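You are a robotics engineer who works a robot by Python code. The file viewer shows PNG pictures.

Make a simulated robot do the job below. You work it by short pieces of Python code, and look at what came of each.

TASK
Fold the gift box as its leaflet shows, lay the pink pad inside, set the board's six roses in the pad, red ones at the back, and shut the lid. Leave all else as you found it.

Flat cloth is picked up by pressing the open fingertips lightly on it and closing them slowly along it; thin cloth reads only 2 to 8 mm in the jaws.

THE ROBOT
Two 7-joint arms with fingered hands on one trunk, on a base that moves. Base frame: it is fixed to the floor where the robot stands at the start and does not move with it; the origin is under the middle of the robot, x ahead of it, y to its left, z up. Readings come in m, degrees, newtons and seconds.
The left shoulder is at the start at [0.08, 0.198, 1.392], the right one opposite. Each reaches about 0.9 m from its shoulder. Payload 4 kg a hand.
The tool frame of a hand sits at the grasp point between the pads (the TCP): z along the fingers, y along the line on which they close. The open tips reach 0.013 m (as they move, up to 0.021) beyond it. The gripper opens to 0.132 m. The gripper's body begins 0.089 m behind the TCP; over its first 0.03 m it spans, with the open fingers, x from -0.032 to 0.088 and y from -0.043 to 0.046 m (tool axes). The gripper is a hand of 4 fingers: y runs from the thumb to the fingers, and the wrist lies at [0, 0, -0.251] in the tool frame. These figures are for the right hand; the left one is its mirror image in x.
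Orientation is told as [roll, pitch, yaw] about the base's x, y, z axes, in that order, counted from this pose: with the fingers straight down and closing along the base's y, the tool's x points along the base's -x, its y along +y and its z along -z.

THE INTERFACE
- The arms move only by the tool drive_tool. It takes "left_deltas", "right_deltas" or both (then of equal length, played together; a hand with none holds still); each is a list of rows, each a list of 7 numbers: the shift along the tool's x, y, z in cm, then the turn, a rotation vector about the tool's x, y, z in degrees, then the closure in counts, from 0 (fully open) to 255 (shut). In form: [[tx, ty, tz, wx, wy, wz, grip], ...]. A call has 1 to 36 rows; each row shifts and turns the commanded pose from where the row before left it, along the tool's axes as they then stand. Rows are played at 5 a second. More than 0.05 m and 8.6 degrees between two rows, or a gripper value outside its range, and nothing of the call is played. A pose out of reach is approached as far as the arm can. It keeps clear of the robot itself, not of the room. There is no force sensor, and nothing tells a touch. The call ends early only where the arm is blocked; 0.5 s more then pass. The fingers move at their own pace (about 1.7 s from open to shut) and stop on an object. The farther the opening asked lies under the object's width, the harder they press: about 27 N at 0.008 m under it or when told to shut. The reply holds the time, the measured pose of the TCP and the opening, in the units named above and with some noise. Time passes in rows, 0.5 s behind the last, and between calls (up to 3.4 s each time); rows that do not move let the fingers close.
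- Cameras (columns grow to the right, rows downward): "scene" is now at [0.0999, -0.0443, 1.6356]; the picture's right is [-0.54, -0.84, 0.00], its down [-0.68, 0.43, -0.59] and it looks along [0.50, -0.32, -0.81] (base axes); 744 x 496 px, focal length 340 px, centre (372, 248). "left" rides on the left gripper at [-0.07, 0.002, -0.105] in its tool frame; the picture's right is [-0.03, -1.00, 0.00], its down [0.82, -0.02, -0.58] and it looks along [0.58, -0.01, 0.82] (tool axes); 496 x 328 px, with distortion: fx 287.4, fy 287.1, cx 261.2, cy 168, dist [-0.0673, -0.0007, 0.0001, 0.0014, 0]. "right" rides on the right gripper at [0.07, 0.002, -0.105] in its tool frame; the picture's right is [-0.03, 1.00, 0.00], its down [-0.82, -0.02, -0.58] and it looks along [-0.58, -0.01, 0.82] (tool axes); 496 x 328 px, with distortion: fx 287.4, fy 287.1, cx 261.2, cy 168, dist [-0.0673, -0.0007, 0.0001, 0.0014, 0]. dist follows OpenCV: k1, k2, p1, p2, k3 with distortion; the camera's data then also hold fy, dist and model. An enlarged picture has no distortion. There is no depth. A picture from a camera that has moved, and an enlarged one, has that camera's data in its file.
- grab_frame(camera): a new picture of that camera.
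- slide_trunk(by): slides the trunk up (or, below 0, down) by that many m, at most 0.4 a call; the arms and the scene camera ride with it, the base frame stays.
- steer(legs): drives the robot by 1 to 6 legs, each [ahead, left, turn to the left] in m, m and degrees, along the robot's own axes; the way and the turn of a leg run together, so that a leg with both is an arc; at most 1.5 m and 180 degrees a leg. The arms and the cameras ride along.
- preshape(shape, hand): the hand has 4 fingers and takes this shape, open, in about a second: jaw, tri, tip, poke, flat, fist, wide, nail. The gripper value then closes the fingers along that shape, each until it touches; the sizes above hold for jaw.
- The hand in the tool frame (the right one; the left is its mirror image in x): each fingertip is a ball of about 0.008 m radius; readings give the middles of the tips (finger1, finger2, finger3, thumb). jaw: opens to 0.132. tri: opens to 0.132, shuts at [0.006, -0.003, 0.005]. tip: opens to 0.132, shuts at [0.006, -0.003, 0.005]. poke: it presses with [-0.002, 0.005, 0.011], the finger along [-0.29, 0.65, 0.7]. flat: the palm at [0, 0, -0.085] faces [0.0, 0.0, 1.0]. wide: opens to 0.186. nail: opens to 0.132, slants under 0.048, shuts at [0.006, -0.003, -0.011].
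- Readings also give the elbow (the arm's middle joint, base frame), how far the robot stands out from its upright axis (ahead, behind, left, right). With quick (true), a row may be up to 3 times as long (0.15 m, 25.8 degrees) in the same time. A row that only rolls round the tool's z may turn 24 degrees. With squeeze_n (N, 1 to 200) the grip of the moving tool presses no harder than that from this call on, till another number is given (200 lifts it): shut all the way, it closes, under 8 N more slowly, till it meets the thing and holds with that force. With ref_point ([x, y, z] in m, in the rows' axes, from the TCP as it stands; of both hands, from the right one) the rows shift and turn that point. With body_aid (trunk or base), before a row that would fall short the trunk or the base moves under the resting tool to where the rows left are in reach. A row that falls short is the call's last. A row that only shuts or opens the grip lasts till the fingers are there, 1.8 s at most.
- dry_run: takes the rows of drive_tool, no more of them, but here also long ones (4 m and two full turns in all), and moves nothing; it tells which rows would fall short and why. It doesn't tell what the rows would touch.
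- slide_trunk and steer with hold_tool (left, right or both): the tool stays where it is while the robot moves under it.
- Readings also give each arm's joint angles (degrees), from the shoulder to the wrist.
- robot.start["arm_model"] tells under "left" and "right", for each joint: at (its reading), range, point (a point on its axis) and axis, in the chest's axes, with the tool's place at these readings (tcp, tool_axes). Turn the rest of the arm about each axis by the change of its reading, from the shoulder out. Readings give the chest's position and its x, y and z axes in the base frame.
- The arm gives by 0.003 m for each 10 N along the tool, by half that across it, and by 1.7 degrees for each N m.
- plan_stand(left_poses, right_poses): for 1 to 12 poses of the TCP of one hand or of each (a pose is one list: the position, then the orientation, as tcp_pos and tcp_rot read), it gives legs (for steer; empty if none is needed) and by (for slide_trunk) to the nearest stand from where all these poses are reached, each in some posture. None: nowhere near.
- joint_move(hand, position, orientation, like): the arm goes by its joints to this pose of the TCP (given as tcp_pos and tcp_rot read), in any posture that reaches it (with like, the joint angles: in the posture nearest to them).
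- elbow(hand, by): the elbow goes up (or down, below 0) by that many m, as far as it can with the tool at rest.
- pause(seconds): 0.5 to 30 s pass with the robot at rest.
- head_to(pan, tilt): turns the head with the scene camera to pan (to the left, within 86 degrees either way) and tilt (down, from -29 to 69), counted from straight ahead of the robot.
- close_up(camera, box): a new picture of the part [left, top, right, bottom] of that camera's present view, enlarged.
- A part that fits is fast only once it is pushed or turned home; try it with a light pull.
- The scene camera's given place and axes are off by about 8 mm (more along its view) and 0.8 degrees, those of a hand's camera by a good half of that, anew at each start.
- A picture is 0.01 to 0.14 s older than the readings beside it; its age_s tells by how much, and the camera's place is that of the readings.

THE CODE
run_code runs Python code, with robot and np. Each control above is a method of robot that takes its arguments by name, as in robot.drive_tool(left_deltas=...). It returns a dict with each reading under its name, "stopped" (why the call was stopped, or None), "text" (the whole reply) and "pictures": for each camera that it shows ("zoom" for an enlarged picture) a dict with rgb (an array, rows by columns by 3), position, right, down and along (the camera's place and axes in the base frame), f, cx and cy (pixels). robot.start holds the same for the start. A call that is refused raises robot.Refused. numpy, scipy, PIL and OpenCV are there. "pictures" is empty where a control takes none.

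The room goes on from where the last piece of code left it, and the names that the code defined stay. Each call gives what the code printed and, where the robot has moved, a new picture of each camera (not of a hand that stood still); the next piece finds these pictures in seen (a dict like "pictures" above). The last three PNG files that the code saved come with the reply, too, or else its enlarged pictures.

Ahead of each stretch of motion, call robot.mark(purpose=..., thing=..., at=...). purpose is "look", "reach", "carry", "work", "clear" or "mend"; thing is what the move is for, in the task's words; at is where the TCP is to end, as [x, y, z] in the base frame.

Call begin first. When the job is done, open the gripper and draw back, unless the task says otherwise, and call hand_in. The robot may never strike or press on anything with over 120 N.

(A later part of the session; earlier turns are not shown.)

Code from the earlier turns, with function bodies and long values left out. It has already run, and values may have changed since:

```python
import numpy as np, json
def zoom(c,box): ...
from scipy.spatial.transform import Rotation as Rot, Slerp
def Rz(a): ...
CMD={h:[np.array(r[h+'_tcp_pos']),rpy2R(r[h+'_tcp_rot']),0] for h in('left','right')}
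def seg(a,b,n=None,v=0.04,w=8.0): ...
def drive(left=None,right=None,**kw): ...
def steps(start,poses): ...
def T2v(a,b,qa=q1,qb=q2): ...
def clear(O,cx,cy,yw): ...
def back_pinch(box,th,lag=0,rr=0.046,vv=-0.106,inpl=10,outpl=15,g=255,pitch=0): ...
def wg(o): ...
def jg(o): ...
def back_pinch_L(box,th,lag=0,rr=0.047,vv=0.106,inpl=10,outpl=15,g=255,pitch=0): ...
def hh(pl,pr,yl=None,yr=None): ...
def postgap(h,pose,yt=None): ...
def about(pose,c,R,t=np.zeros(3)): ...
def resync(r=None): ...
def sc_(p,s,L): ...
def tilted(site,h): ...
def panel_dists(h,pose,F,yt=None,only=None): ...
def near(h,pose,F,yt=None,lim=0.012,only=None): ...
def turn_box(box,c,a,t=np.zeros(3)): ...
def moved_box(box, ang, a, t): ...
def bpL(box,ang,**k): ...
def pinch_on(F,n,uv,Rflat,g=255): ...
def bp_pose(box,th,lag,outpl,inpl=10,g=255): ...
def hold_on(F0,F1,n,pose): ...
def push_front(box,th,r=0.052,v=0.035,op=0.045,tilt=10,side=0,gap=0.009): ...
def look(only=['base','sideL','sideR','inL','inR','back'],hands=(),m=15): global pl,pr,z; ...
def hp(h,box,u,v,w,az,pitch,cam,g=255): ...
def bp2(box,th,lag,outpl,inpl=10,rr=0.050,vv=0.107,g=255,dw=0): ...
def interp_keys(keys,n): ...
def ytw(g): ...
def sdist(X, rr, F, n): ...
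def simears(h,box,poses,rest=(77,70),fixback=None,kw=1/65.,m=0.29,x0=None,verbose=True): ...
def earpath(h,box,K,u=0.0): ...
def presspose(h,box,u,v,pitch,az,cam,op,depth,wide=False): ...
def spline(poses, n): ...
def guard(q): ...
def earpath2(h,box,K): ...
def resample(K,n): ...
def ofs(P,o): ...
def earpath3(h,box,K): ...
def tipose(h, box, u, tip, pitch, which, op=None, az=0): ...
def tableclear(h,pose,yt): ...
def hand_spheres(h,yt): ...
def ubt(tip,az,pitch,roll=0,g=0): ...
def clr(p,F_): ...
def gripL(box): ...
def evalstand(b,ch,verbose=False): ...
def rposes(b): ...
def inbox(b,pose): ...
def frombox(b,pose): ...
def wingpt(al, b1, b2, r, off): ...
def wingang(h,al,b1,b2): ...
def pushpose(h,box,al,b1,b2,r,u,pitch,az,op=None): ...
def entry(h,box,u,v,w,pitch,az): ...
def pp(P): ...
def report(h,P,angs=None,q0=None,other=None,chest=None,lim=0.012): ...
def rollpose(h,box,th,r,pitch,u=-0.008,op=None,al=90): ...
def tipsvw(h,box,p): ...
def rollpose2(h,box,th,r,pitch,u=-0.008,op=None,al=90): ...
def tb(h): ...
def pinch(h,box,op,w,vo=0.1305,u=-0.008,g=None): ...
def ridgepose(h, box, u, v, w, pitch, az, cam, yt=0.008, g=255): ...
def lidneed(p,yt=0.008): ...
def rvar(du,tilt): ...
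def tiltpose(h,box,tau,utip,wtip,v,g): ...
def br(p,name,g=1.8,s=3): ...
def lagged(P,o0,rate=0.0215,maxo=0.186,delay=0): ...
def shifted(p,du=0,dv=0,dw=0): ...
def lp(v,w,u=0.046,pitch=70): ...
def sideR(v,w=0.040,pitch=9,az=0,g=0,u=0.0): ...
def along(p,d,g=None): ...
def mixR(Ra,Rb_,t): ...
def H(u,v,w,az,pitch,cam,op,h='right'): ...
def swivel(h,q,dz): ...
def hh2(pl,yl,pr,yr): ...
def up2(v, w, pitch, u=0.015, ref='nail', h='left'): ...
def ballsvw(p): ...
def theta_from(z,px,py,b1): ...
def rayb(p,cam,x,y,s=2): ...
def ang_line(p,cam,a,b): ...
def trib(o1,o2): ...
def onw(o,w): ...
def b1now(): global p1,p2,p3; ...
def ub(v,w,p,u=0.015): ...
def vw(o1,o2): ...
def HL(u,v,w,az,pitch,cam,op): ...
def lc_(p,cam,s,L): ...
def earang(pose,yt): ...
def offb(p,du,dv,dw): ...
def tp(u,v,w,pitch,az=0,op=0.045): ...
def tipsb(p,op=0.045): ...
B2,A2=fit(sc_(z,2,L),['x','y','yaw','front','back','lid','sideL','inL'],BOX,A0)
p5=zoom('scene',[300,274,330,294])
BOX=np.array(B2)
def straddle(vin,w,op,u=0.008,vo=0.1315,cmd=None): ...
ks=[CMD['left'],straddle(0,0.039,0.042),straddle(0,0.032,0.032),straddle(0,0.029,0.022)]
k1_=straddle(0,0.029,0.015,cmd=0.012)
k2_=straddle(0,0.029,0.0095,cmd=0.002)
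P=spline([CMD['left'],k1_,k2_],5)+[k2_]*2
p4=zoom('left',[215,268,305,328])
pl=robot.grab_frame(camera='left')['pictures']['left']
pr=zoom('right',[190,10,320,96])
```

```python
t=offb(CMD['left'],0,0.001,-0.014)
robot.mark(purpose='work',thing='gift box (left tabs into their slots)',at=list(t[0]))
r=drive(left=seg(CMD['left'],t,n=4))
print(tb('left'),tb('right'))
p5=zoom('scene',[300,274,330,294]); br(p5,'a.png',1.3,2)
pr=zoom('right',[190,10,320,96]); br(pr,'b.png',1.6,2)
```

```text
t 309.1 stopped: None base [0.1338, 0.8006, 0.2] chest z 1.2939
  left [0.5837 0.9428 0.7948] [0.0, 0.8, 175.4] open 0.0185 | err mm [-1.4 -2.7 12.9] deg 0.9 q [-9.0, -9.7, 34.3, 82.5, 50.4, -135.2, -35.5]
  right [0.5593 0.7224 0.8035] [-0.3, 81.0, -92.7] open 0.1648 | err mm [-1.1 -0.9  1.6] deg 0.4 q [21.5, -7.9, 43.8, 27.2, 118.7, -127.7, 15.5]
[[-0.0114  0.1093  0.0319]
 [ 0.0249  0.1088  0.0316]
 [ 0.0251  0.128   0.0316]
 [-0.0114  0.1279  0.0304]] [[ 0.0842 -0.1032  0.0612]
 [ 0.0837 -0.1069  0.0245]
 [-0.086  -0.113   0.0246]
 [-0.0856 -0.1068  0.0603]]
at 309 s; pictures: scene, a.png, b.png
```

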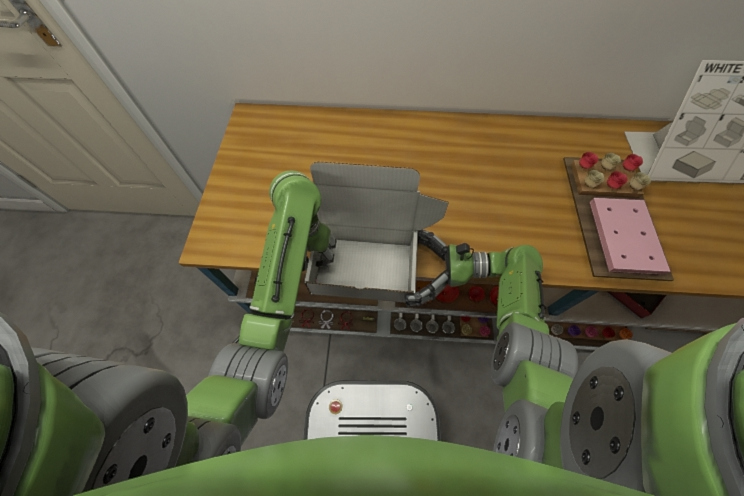

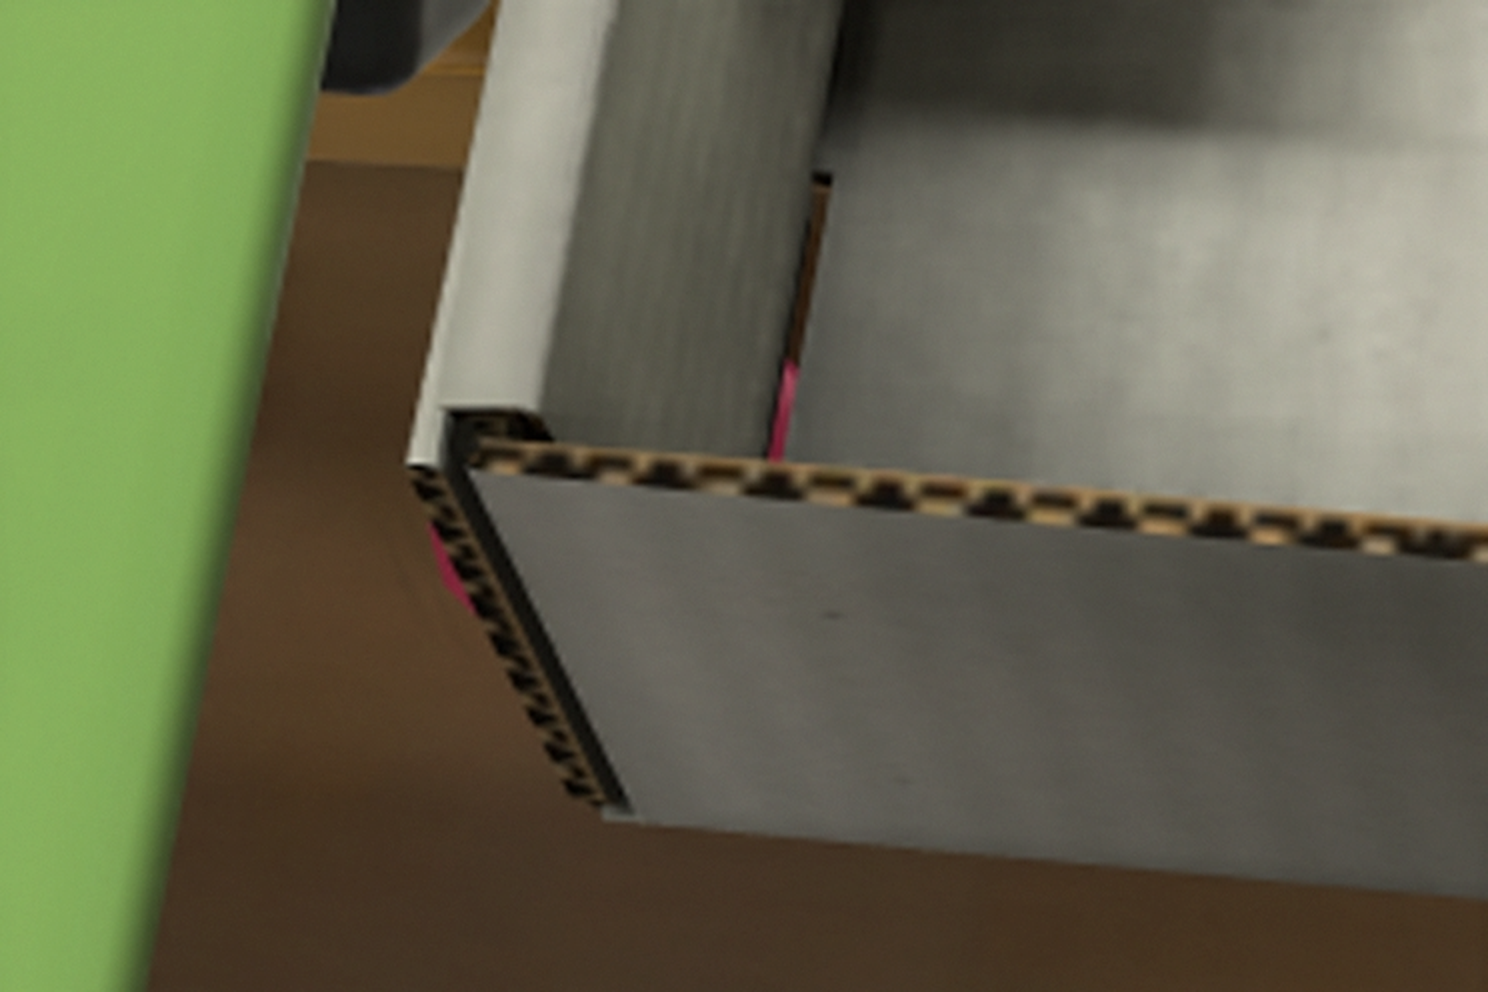

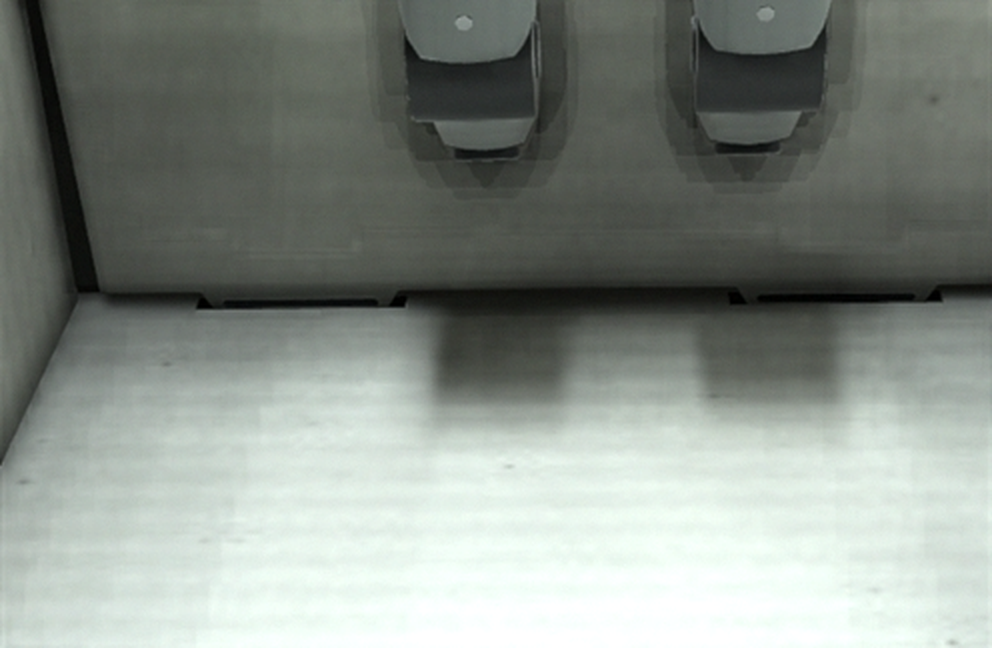

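```python
print('b1',180-ang_line(p5,'scene',(442,409),(530,407)),'front top',180-ang_line(p5,'scene',(500,438),(1400,515)))
pr2=zoom('right',[210,40,250,66]); br(pr2,'b.png',2.2,2)
p4=zoom('left',[225,296,285,328]); br(p4,'c.png',1.6,2)
```

```text
b1 74.81595145641174 front top 90.86464437266153
at 309 s; pictures: b.png, c.png
```

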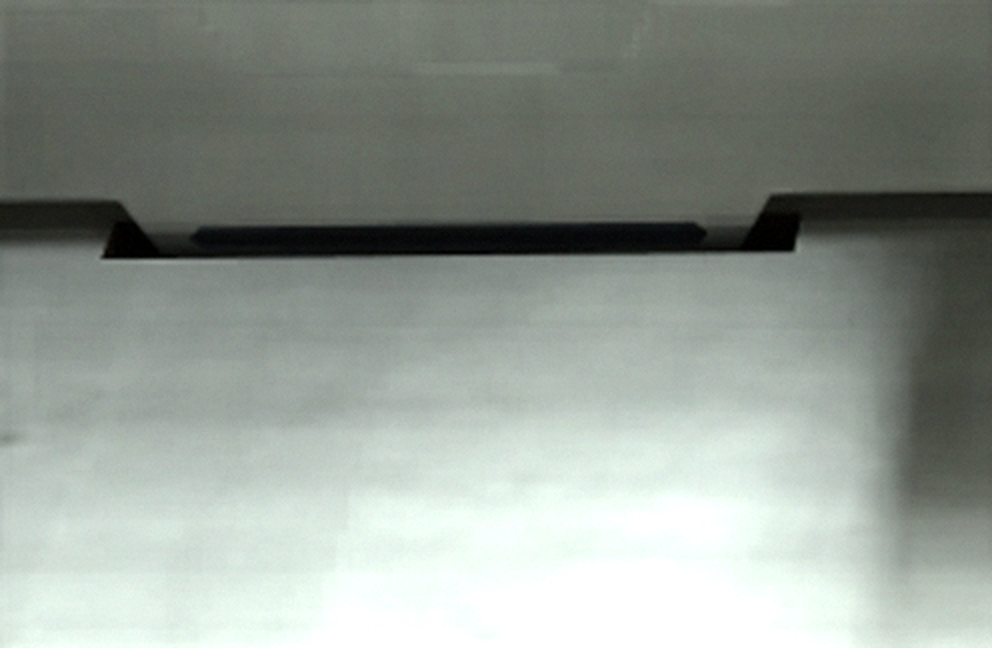

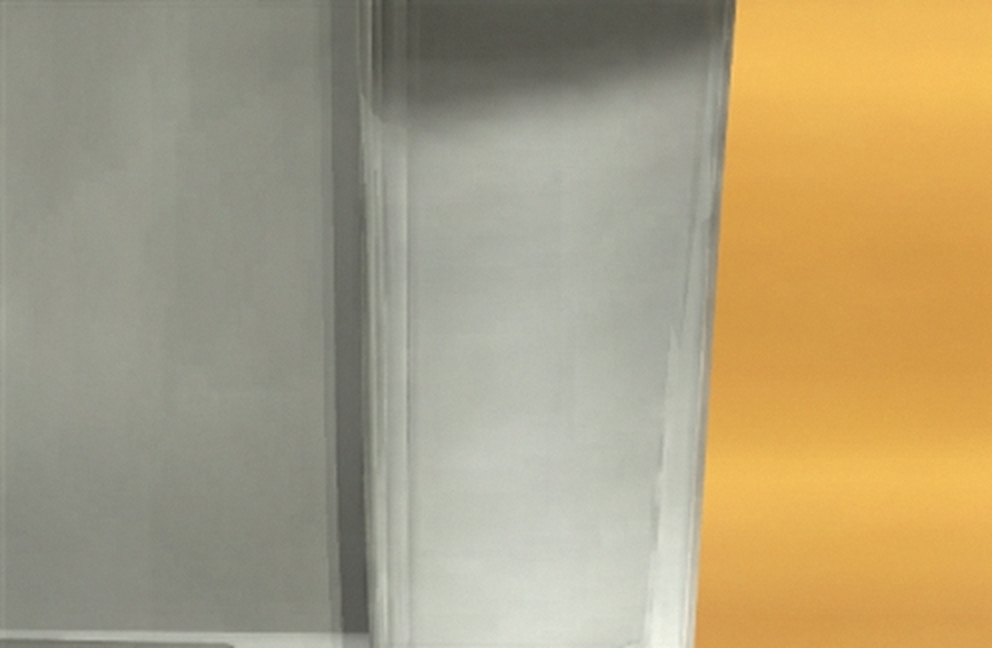

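```python
t0=offb(CMD['left'],0,-0.0005,0.011); t=offb(CMD['left'],0,-0.0005,-0.001)
t0=[t0[0],t0[1],wg(0.002)]; t=[t[0],t[1],wg(0.002)]
robot.mark(purpose='work',thing='gift box (left tabs into their slots)',at=list(t[0]))
r=drive(left=[CMD['left']]*2+[offb(CMD['left'],0,0,-0.001)]*2,squeeze_n=8)
print(tb('left'),tb('right'))
p5=zoom('scene',[300,274,330,294]); br(p5,'a.png',1.3,2)
pr2=zoom('right',[210,40,250,66]); br(pr2,'b.png',2.2,2)
```

```text
t 310.4 stopped: None base [0.134, 0.8005, 0.2] chest z 1.2938
  left [0.5844 0.9433 0.7874] [0.1, 0.4, 175.6] open 0.0185 | err mm [-0.7 -2.2  6.5] deg 0.4 q [-9.0, -9.5, 33.3, 82.4, 49.6, -133.8, -36.4]
  right [0.56   0.7228 0.8015] [-0.7, 80.8, -93.1] open 0.165 | err mm [-0.4 -0.5 -0.4] deg 0.5 q [21.5, -8.1, 44.1, 27.3, 118.8, -128.0, 15.7]
[[-0.0111  0.1088  0.0239]
 [ 0.0249  0.1085  0.0232]
 [ 0.0255  0.1291  0.0237]
 [-0.0105  0.1307  0.0226]] [[ 0.0849 -0.1027  0.0591]
 [ 0.0835 -0.1062  0.0216]
 [-0.0866 -0.1133  0.0232]
 [-0.0854 -0.1085  0.0574]]
at 310 s; pictures: scene, left, a.png, b.png
```

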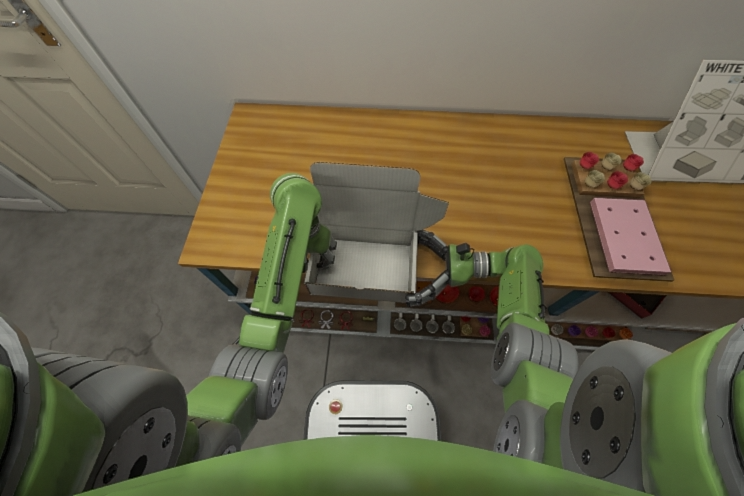

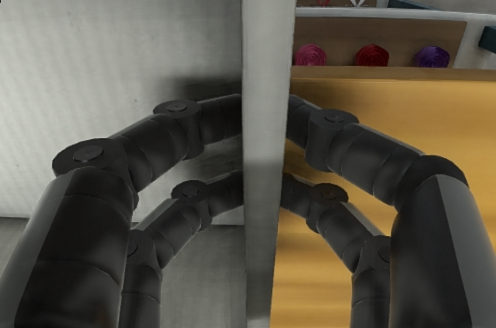

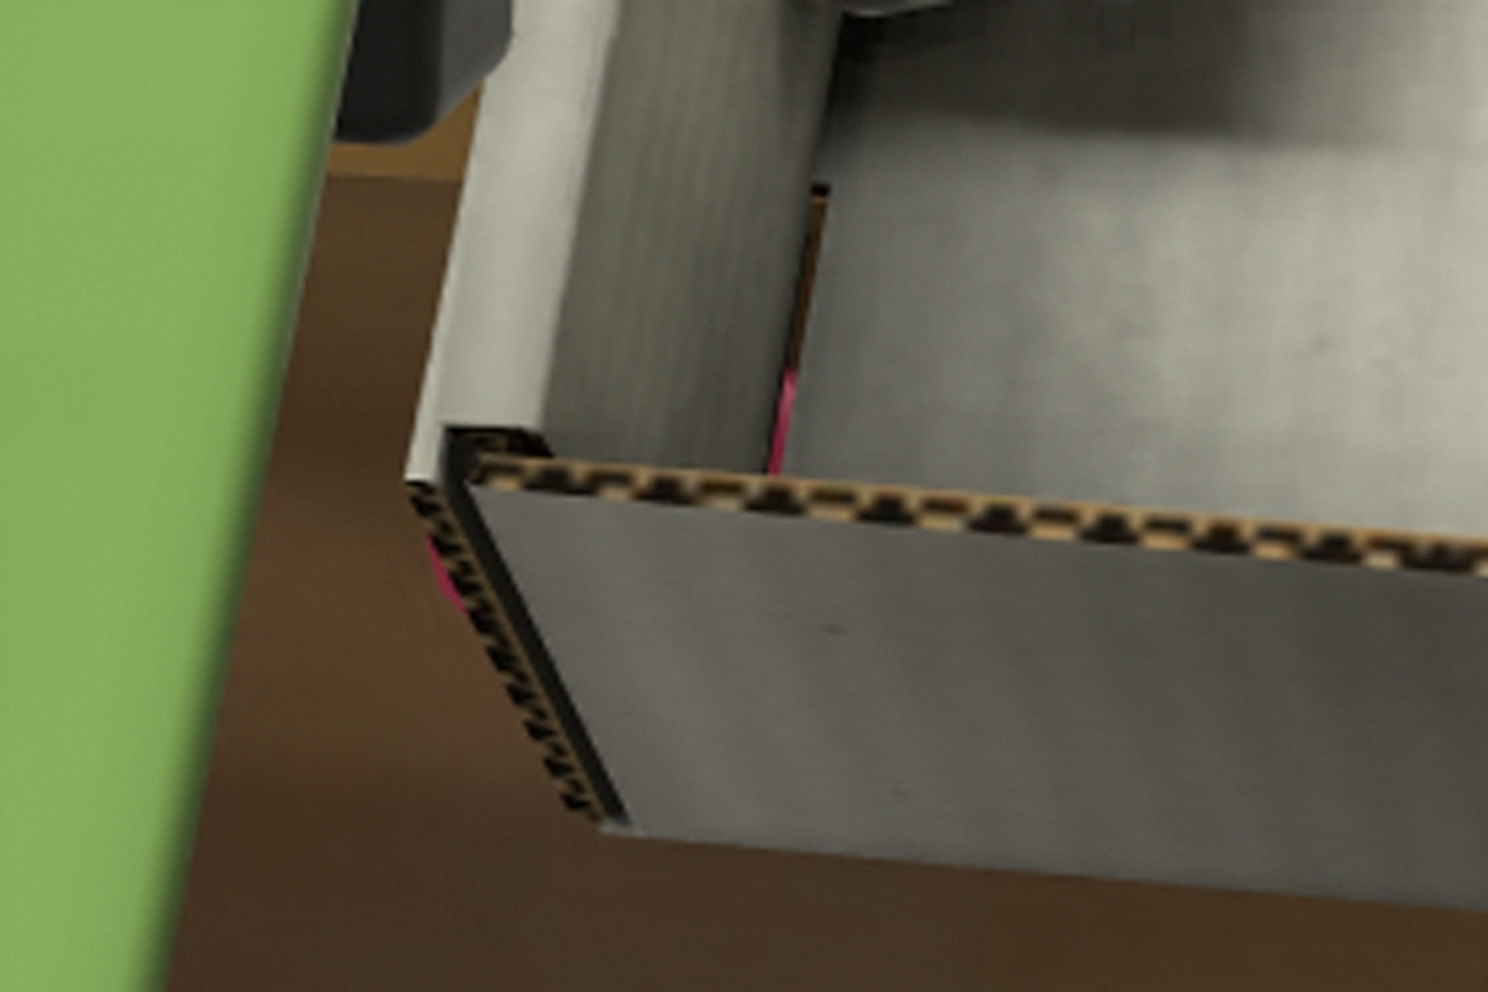

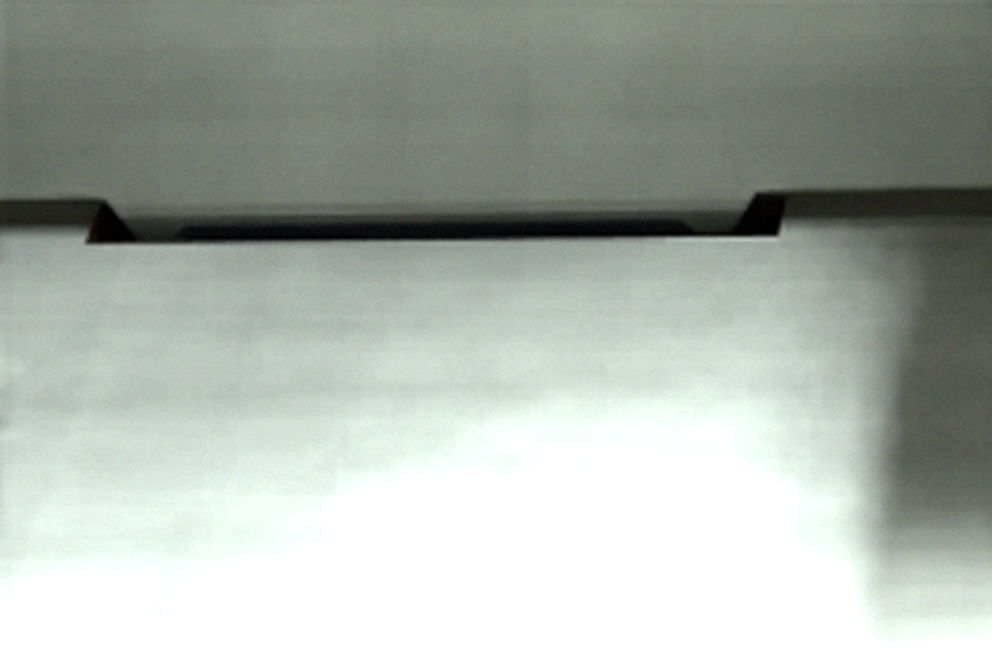

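```python
t=offb(CMD['left'],0,-0.002,0.003); t=[t[0],t[1],wg(0.024)]
robot.mark(purpose='clear',thing='gift box (left side wall)',at=list(t[0]))
r=drive(left=[[CMD['left'][0],CMD['left'][1],wg(0.019)],t,t])
print(tb('left'),tb('right'))
p5=zoom('scene',[300,274,330,294]); br(p5,'a.png',1.3,2)
pr2=zoom('right',[210,40,250,66]); br(pr2,'b.png',2.2,2)
```

```text
t 311.5 stopped: None base [0.1339, 0.8006, 0.2] chest z 1.2936
  left [0.583  0.9423 0.7844] [0.1, 0.1, 175.5] open 0.0223 | err mm [-2.  -1.2  0.5] deg 0.3 q [-9.2, -9.8, 33.2, 82.4, 49.5, -133.6, -36.3]
  right [0.5601 0.7228 0.8016] [-0.8, 80.9, -92.8] open 0.1649 | err mm [-0.3 -0.5 -0.3] deg 0.2 q [21.6, -8.0, 44.1, 27.1, 119.0, -128.4, 15.9]
[[-0.0123  0.1054  0.0204]
 [ 0.0236  0.1057  0.0204]
 [ 0.0243  0.1314  0.0189]
 [-0.0121  0.1319  0.0195]] [[ 0.085  -0.1021  0.0592]
 [ 0.0836 -0.1056  0.0216]
 [-0.0865 -0.1138  0.0233]
 [-0.0858 -0.1075  0.0583]]
at 311 s; pictures: scene, left, a.png, b.png
```

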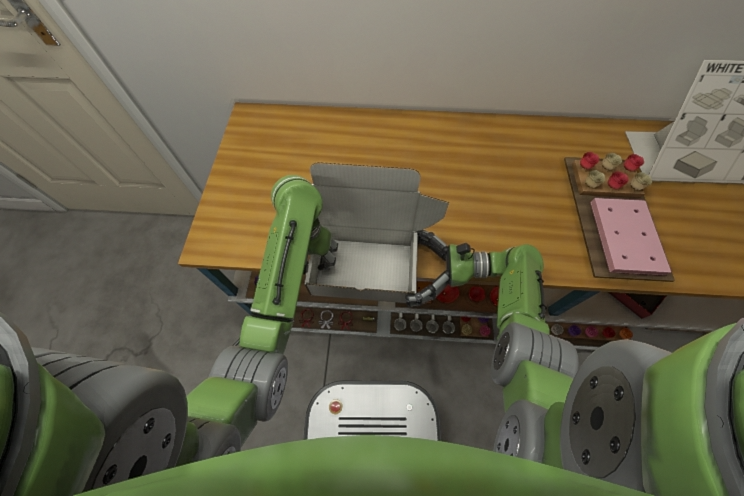

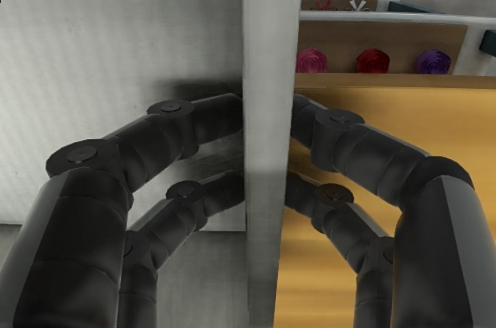

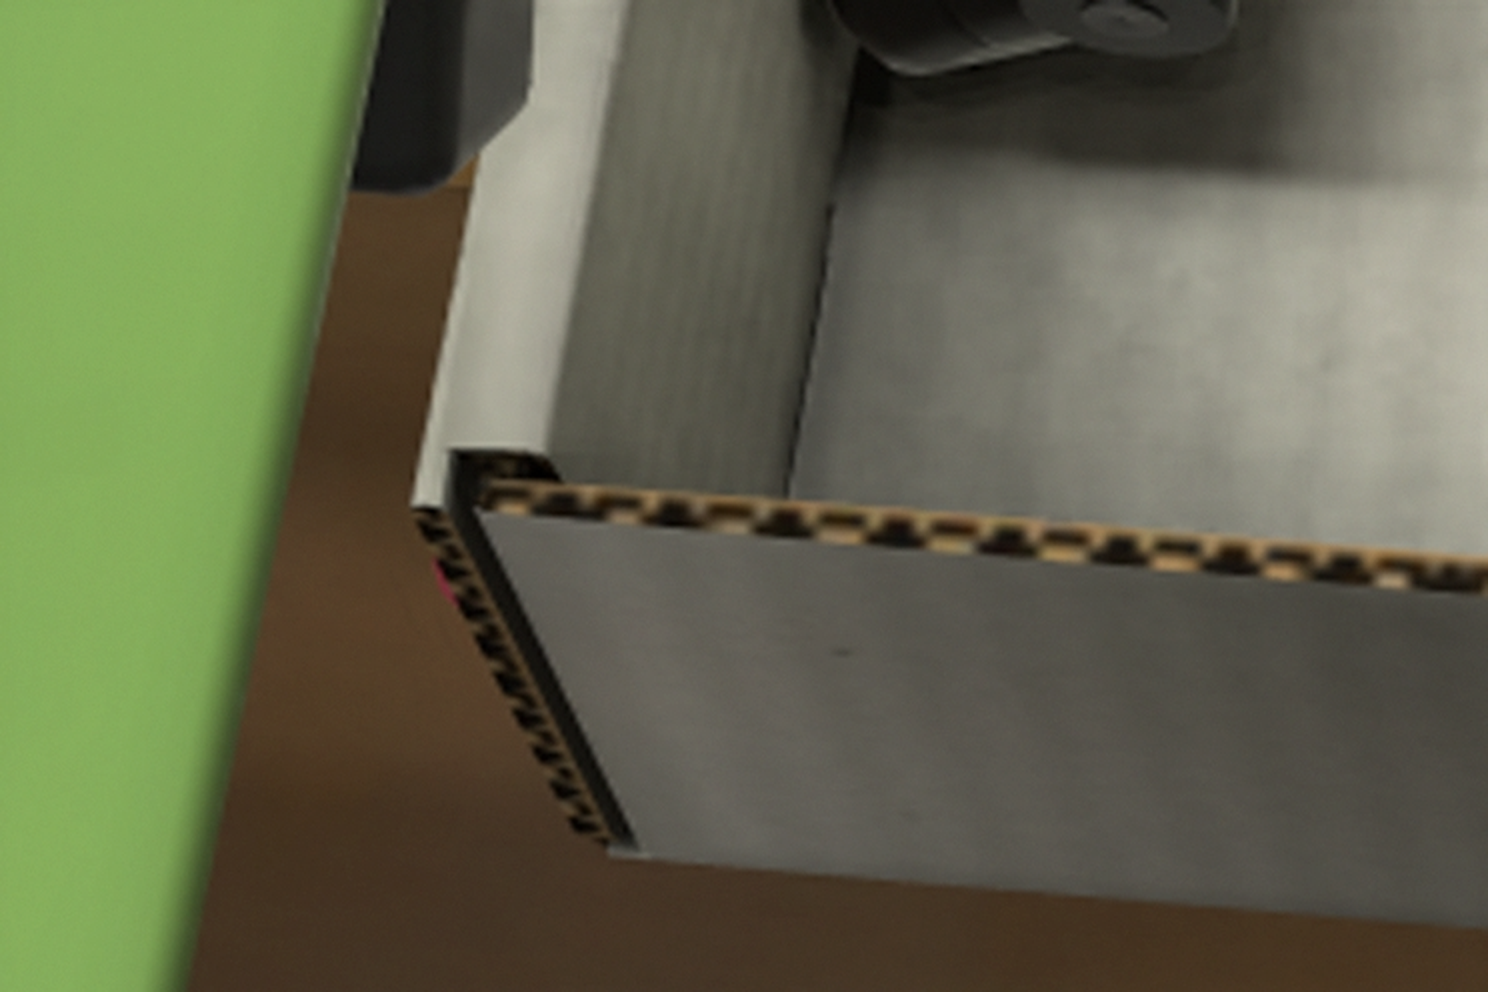

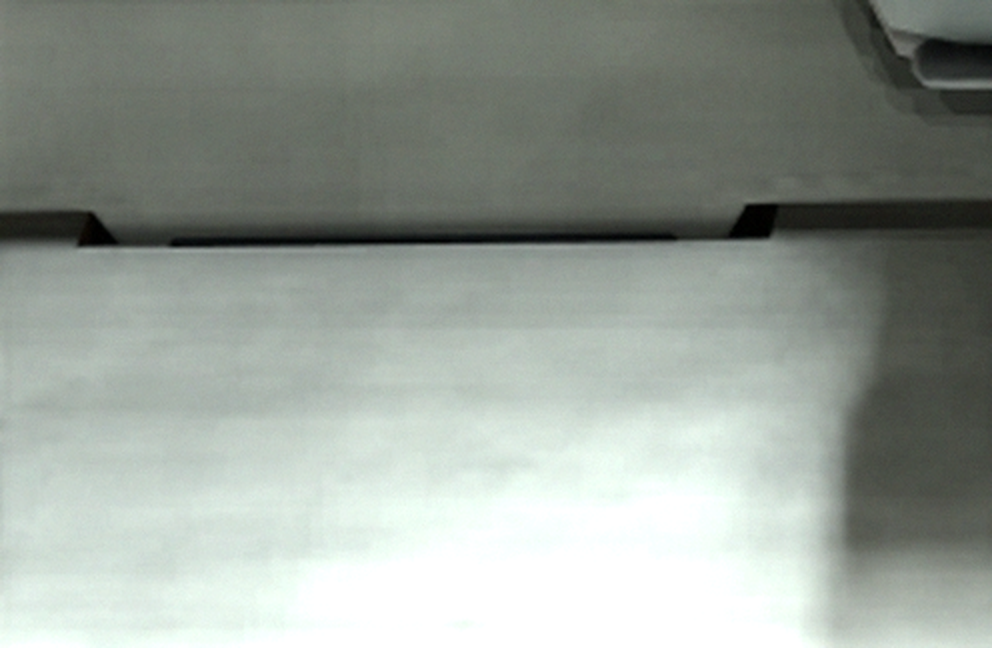

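```python
def vert(u,v,w,op): return HL(u,v,w,0,90,90,op)
print(np.round(inbox(BOX,CMD['left'])[0],4), np.degrees(Rot.from_matrix(CMD['left'][1].T@vert(0,0,0,0)[1]).magnitude()))
P=[vert(0.010,0.117,0.032,0.036),vert(0.014,0.117,0.060,0.036),vert(0.018,0.116,0.088,0.036),vert(0.020,0.114,0.100,0.020),vert(0.021,0.1125,0.100,0),vert(0.021,0.112,0.097,0),vert(0.021,0.112,0.094,0)]
steps(CMD['left'],P)
robot.mark(purpose='reach',thing='gift box (top of the left side wall)',at=list(P[-1][0]))
r=drive(left=P,squeeze_n=200)
print(tb('left'),tb('right'))
pl=zoom('left',[190,60,340,160]); br(pl,'c.png',1.6,2)
pr2=zoom('right',[210,40,250,66]); br(pr2,'b.png',2.2,2)
z=zoom('scene',[295,235,355,295]); br(z,'a.png',1.3,2)
```

```text
[0.008  0.1178 0.022 ] 7.55318865964237e-17
max step cm 2.8 deg 0.0
t 313.4 stopped: None base [0.1339, 0.8006, 0.2] chest z 1.2962
  left [0.5951 0.9352 0.8575] [0.1, 0.1, 175.5] open 0.001 | err mm [-2.4 -1.6  1.6] deg 0.3 q [-9.9, -12.7, 50.0, 76.0, 61.0, -148.9, -24.1]
  right [0.5603 0.7227 0.8015] [-0.8, 80.9, -92.9] open 0.1649 | err mm [-0.1 -0.6 -0.4] deg 0.2 q [21.6, -7.3, 43.2, 26.8, 118.7, -128.1, 15.1]
[[0.0001 0.1024 0.0899]
 [0.0371 0.1021 0.0906]
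 [0.0369 0.1218 0.0907]
 [0.0011 0.1172 0.0906]] [[ 0.0852 -0.1024  0.0591]
 [ 0.0838 -0.1058  0.0215]
 [-0.0863 -0.1138  0.0232]
 [-0.0856 -0.1074  0.0582]]
at 313 s; pictures: scene, left, c.png, b.png, a.png
```

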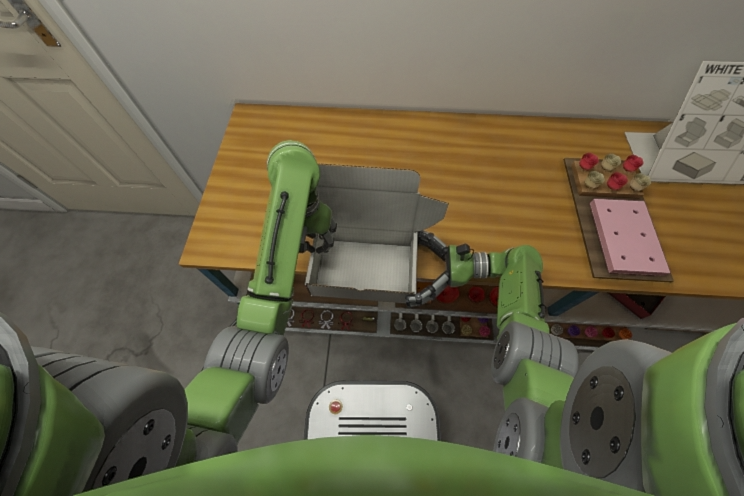

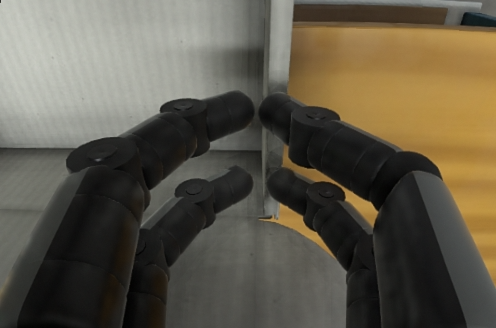

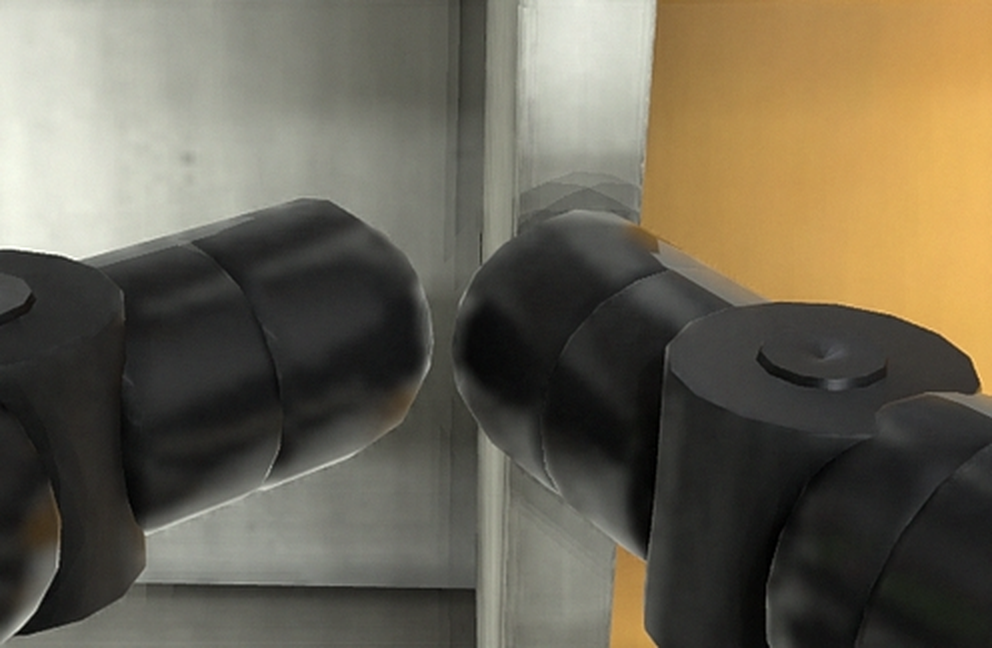

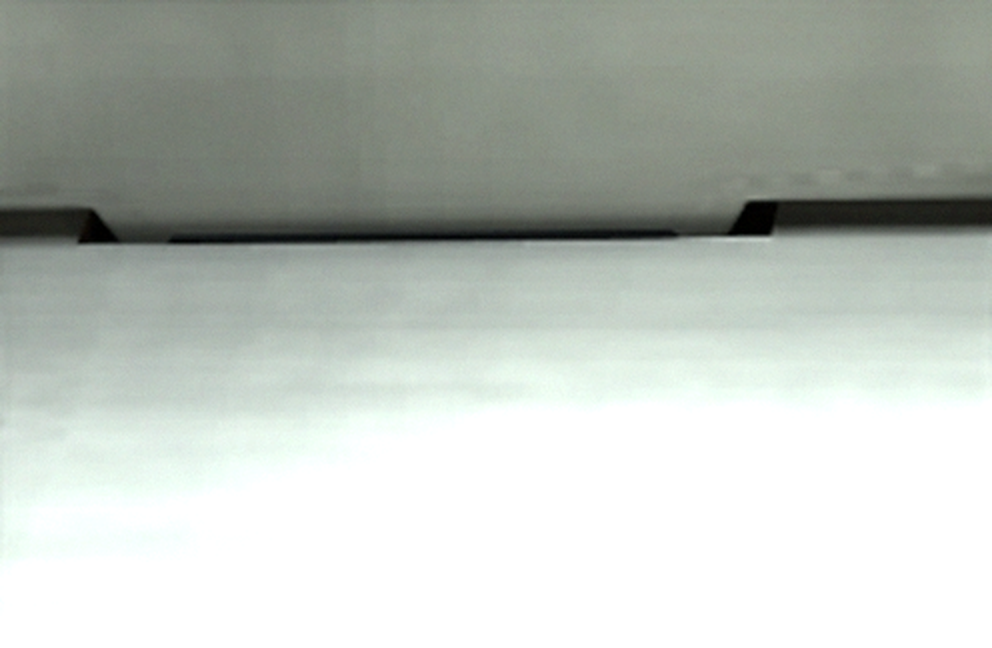

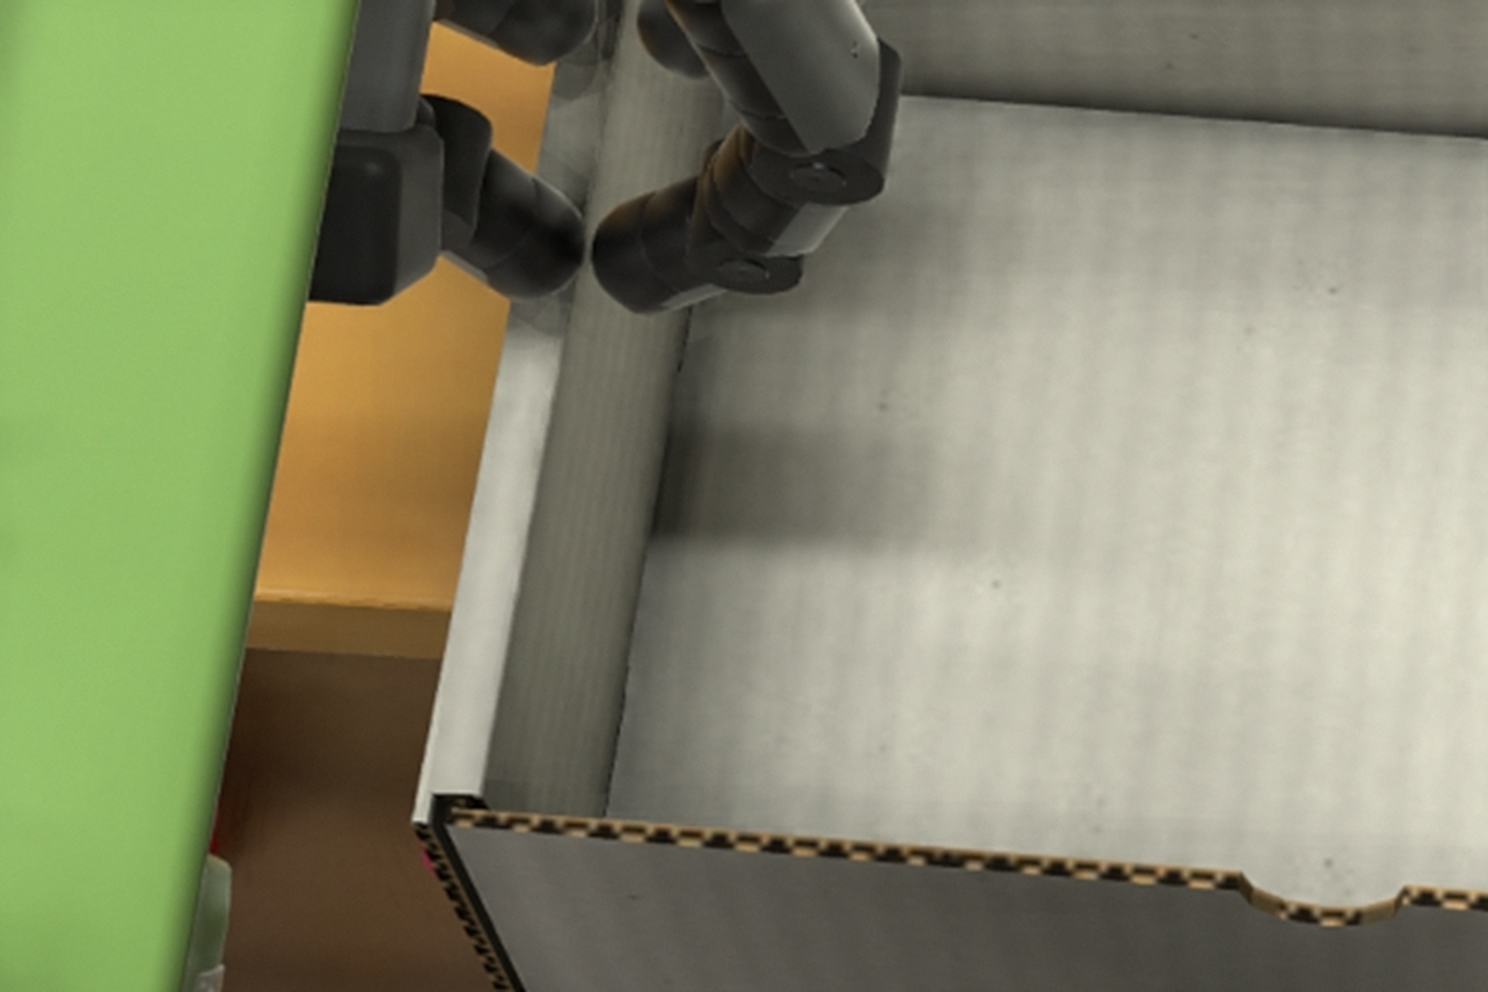

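```python
P=[vert(0.021,0.114,0.094,0),vert(0.021,0.114,0.093,0)]+seg(vert(0.021,0.114,0.093,0),vert(0.021,0.115,0.074,0),n=5)
robot.mark(purpose='work',thing='gift box (left tabs into their slots)',at=list(P[-1][0]))
r=drive(left=P)
print(tb('left'),tb('right'))
pl=zoom('left',[230,185,300,232]); br(pl,'c.png',1.8,2)
pr2=zoom('right',[210,40,250,66]); br(pr2,'b.png',2.2,2)
z=zoom('scene',[295,235,355,295]); br(z,'a.png',1.3,2)
```

```text
t 315.1 stopped: None base [0.1339, 0.8006, 0.2] chest z 1.2964
  left [0.5968 0.9375 0.8484] [-0.2, 0.4, 175.4] open 0.0001 | err mm [-0.9 -2.3 12.5] deg 0.6 q [-9.4, -11.1, 47.0, 76.3, 58.5, -146.1, -27.1]
  right [0.56   0.7221 0.8034] [-0.2, 80.9, -92.5] open 0.1648 | err mm [-0.4 -1.2  1.5] deg 0.3 q [21.5, -7.0, 42.8, 26.7, 118.5, -127.8, 14.8]
[[0.002  0.1062 0.0803]
 [0.0386 0.1087 0.0834]
 [0.0386 0.1177 0.0822]
 [0.0008 0.1145 0.083 ]] [[ 0.0849 -0.1033  0.0611]
 [ 0.0836 -0.1067  0.0236]
 [-0.0851 -0.1139  0.0233]
 [-0.0854 -0.1073  0.061 ]]
at 315 s; pictures: scene, left, c.png, b.png, a.png
```

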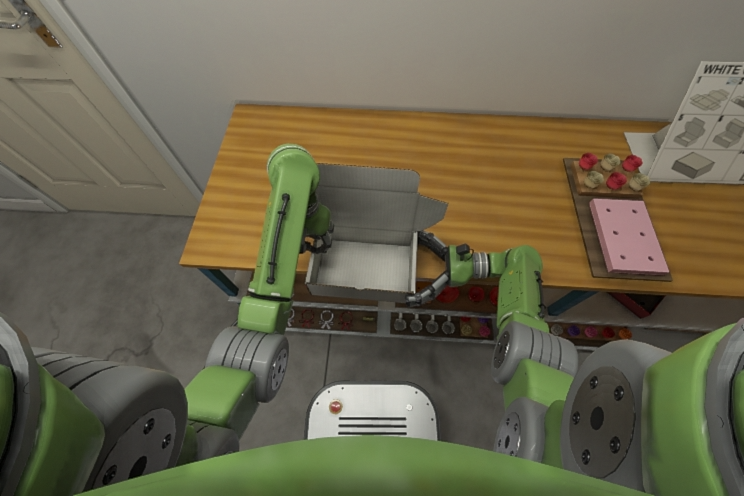

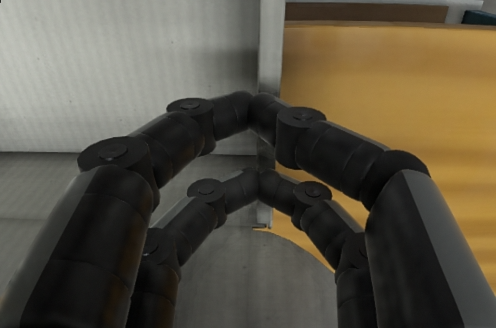

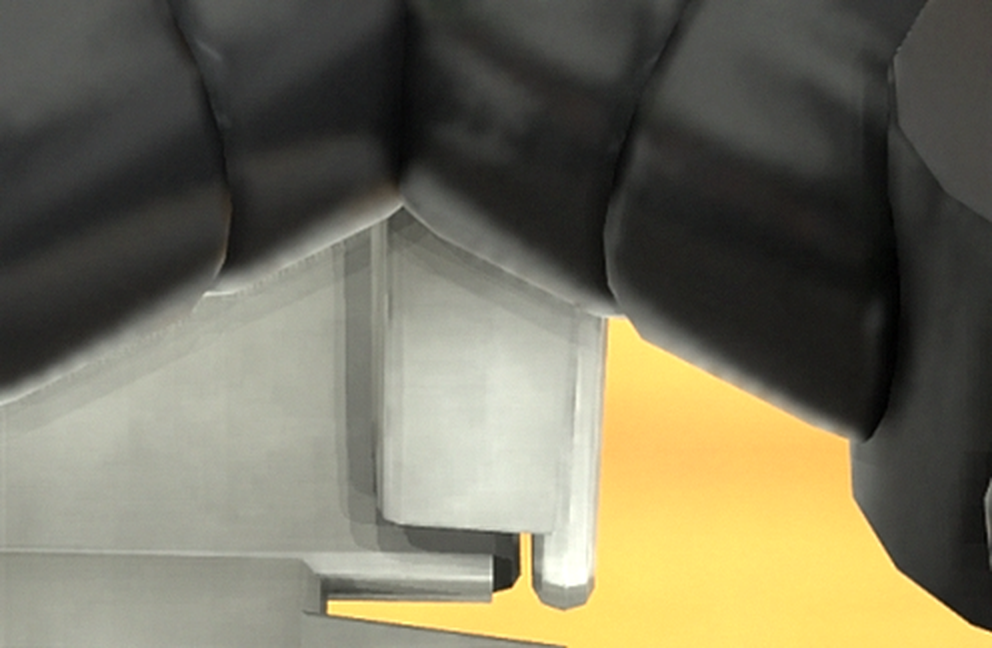

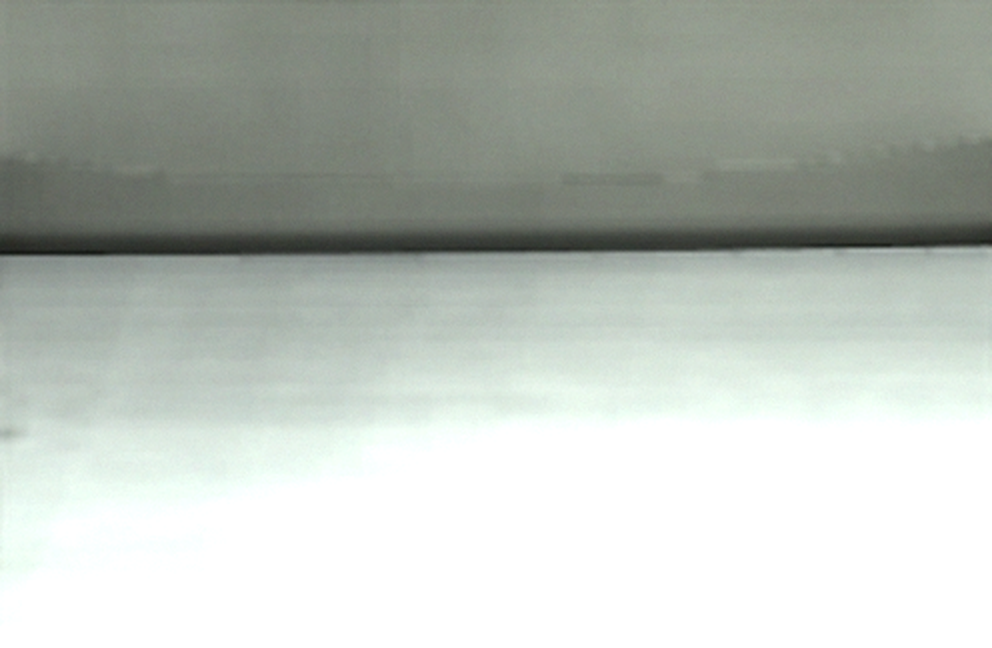

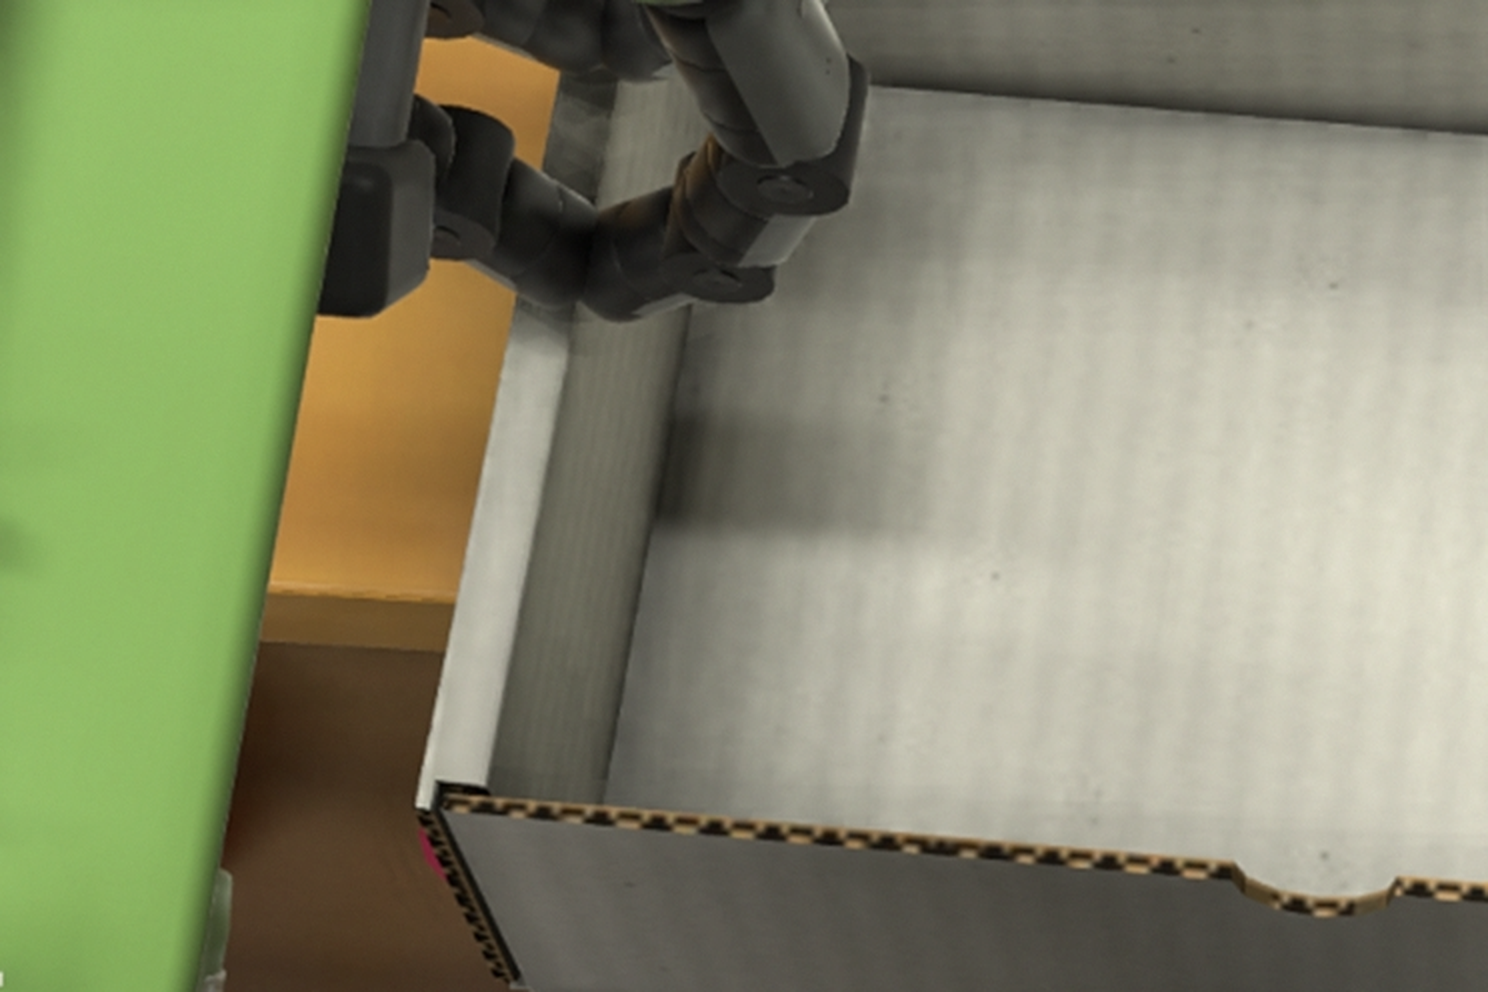

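```python
print('b1',180-ang_line(pl,'left',(553,533),(395,524)))
zb=zoom('scene',[540,140,720,290]); br(zb,'a.png',1.15,2)
zr=zoom('scene',[565,145,665,205]); br(zr,'b.png',1.15,2)
```

```text
b1 93.68907525222473
at 315 s; pictures: a.png, b.png
```

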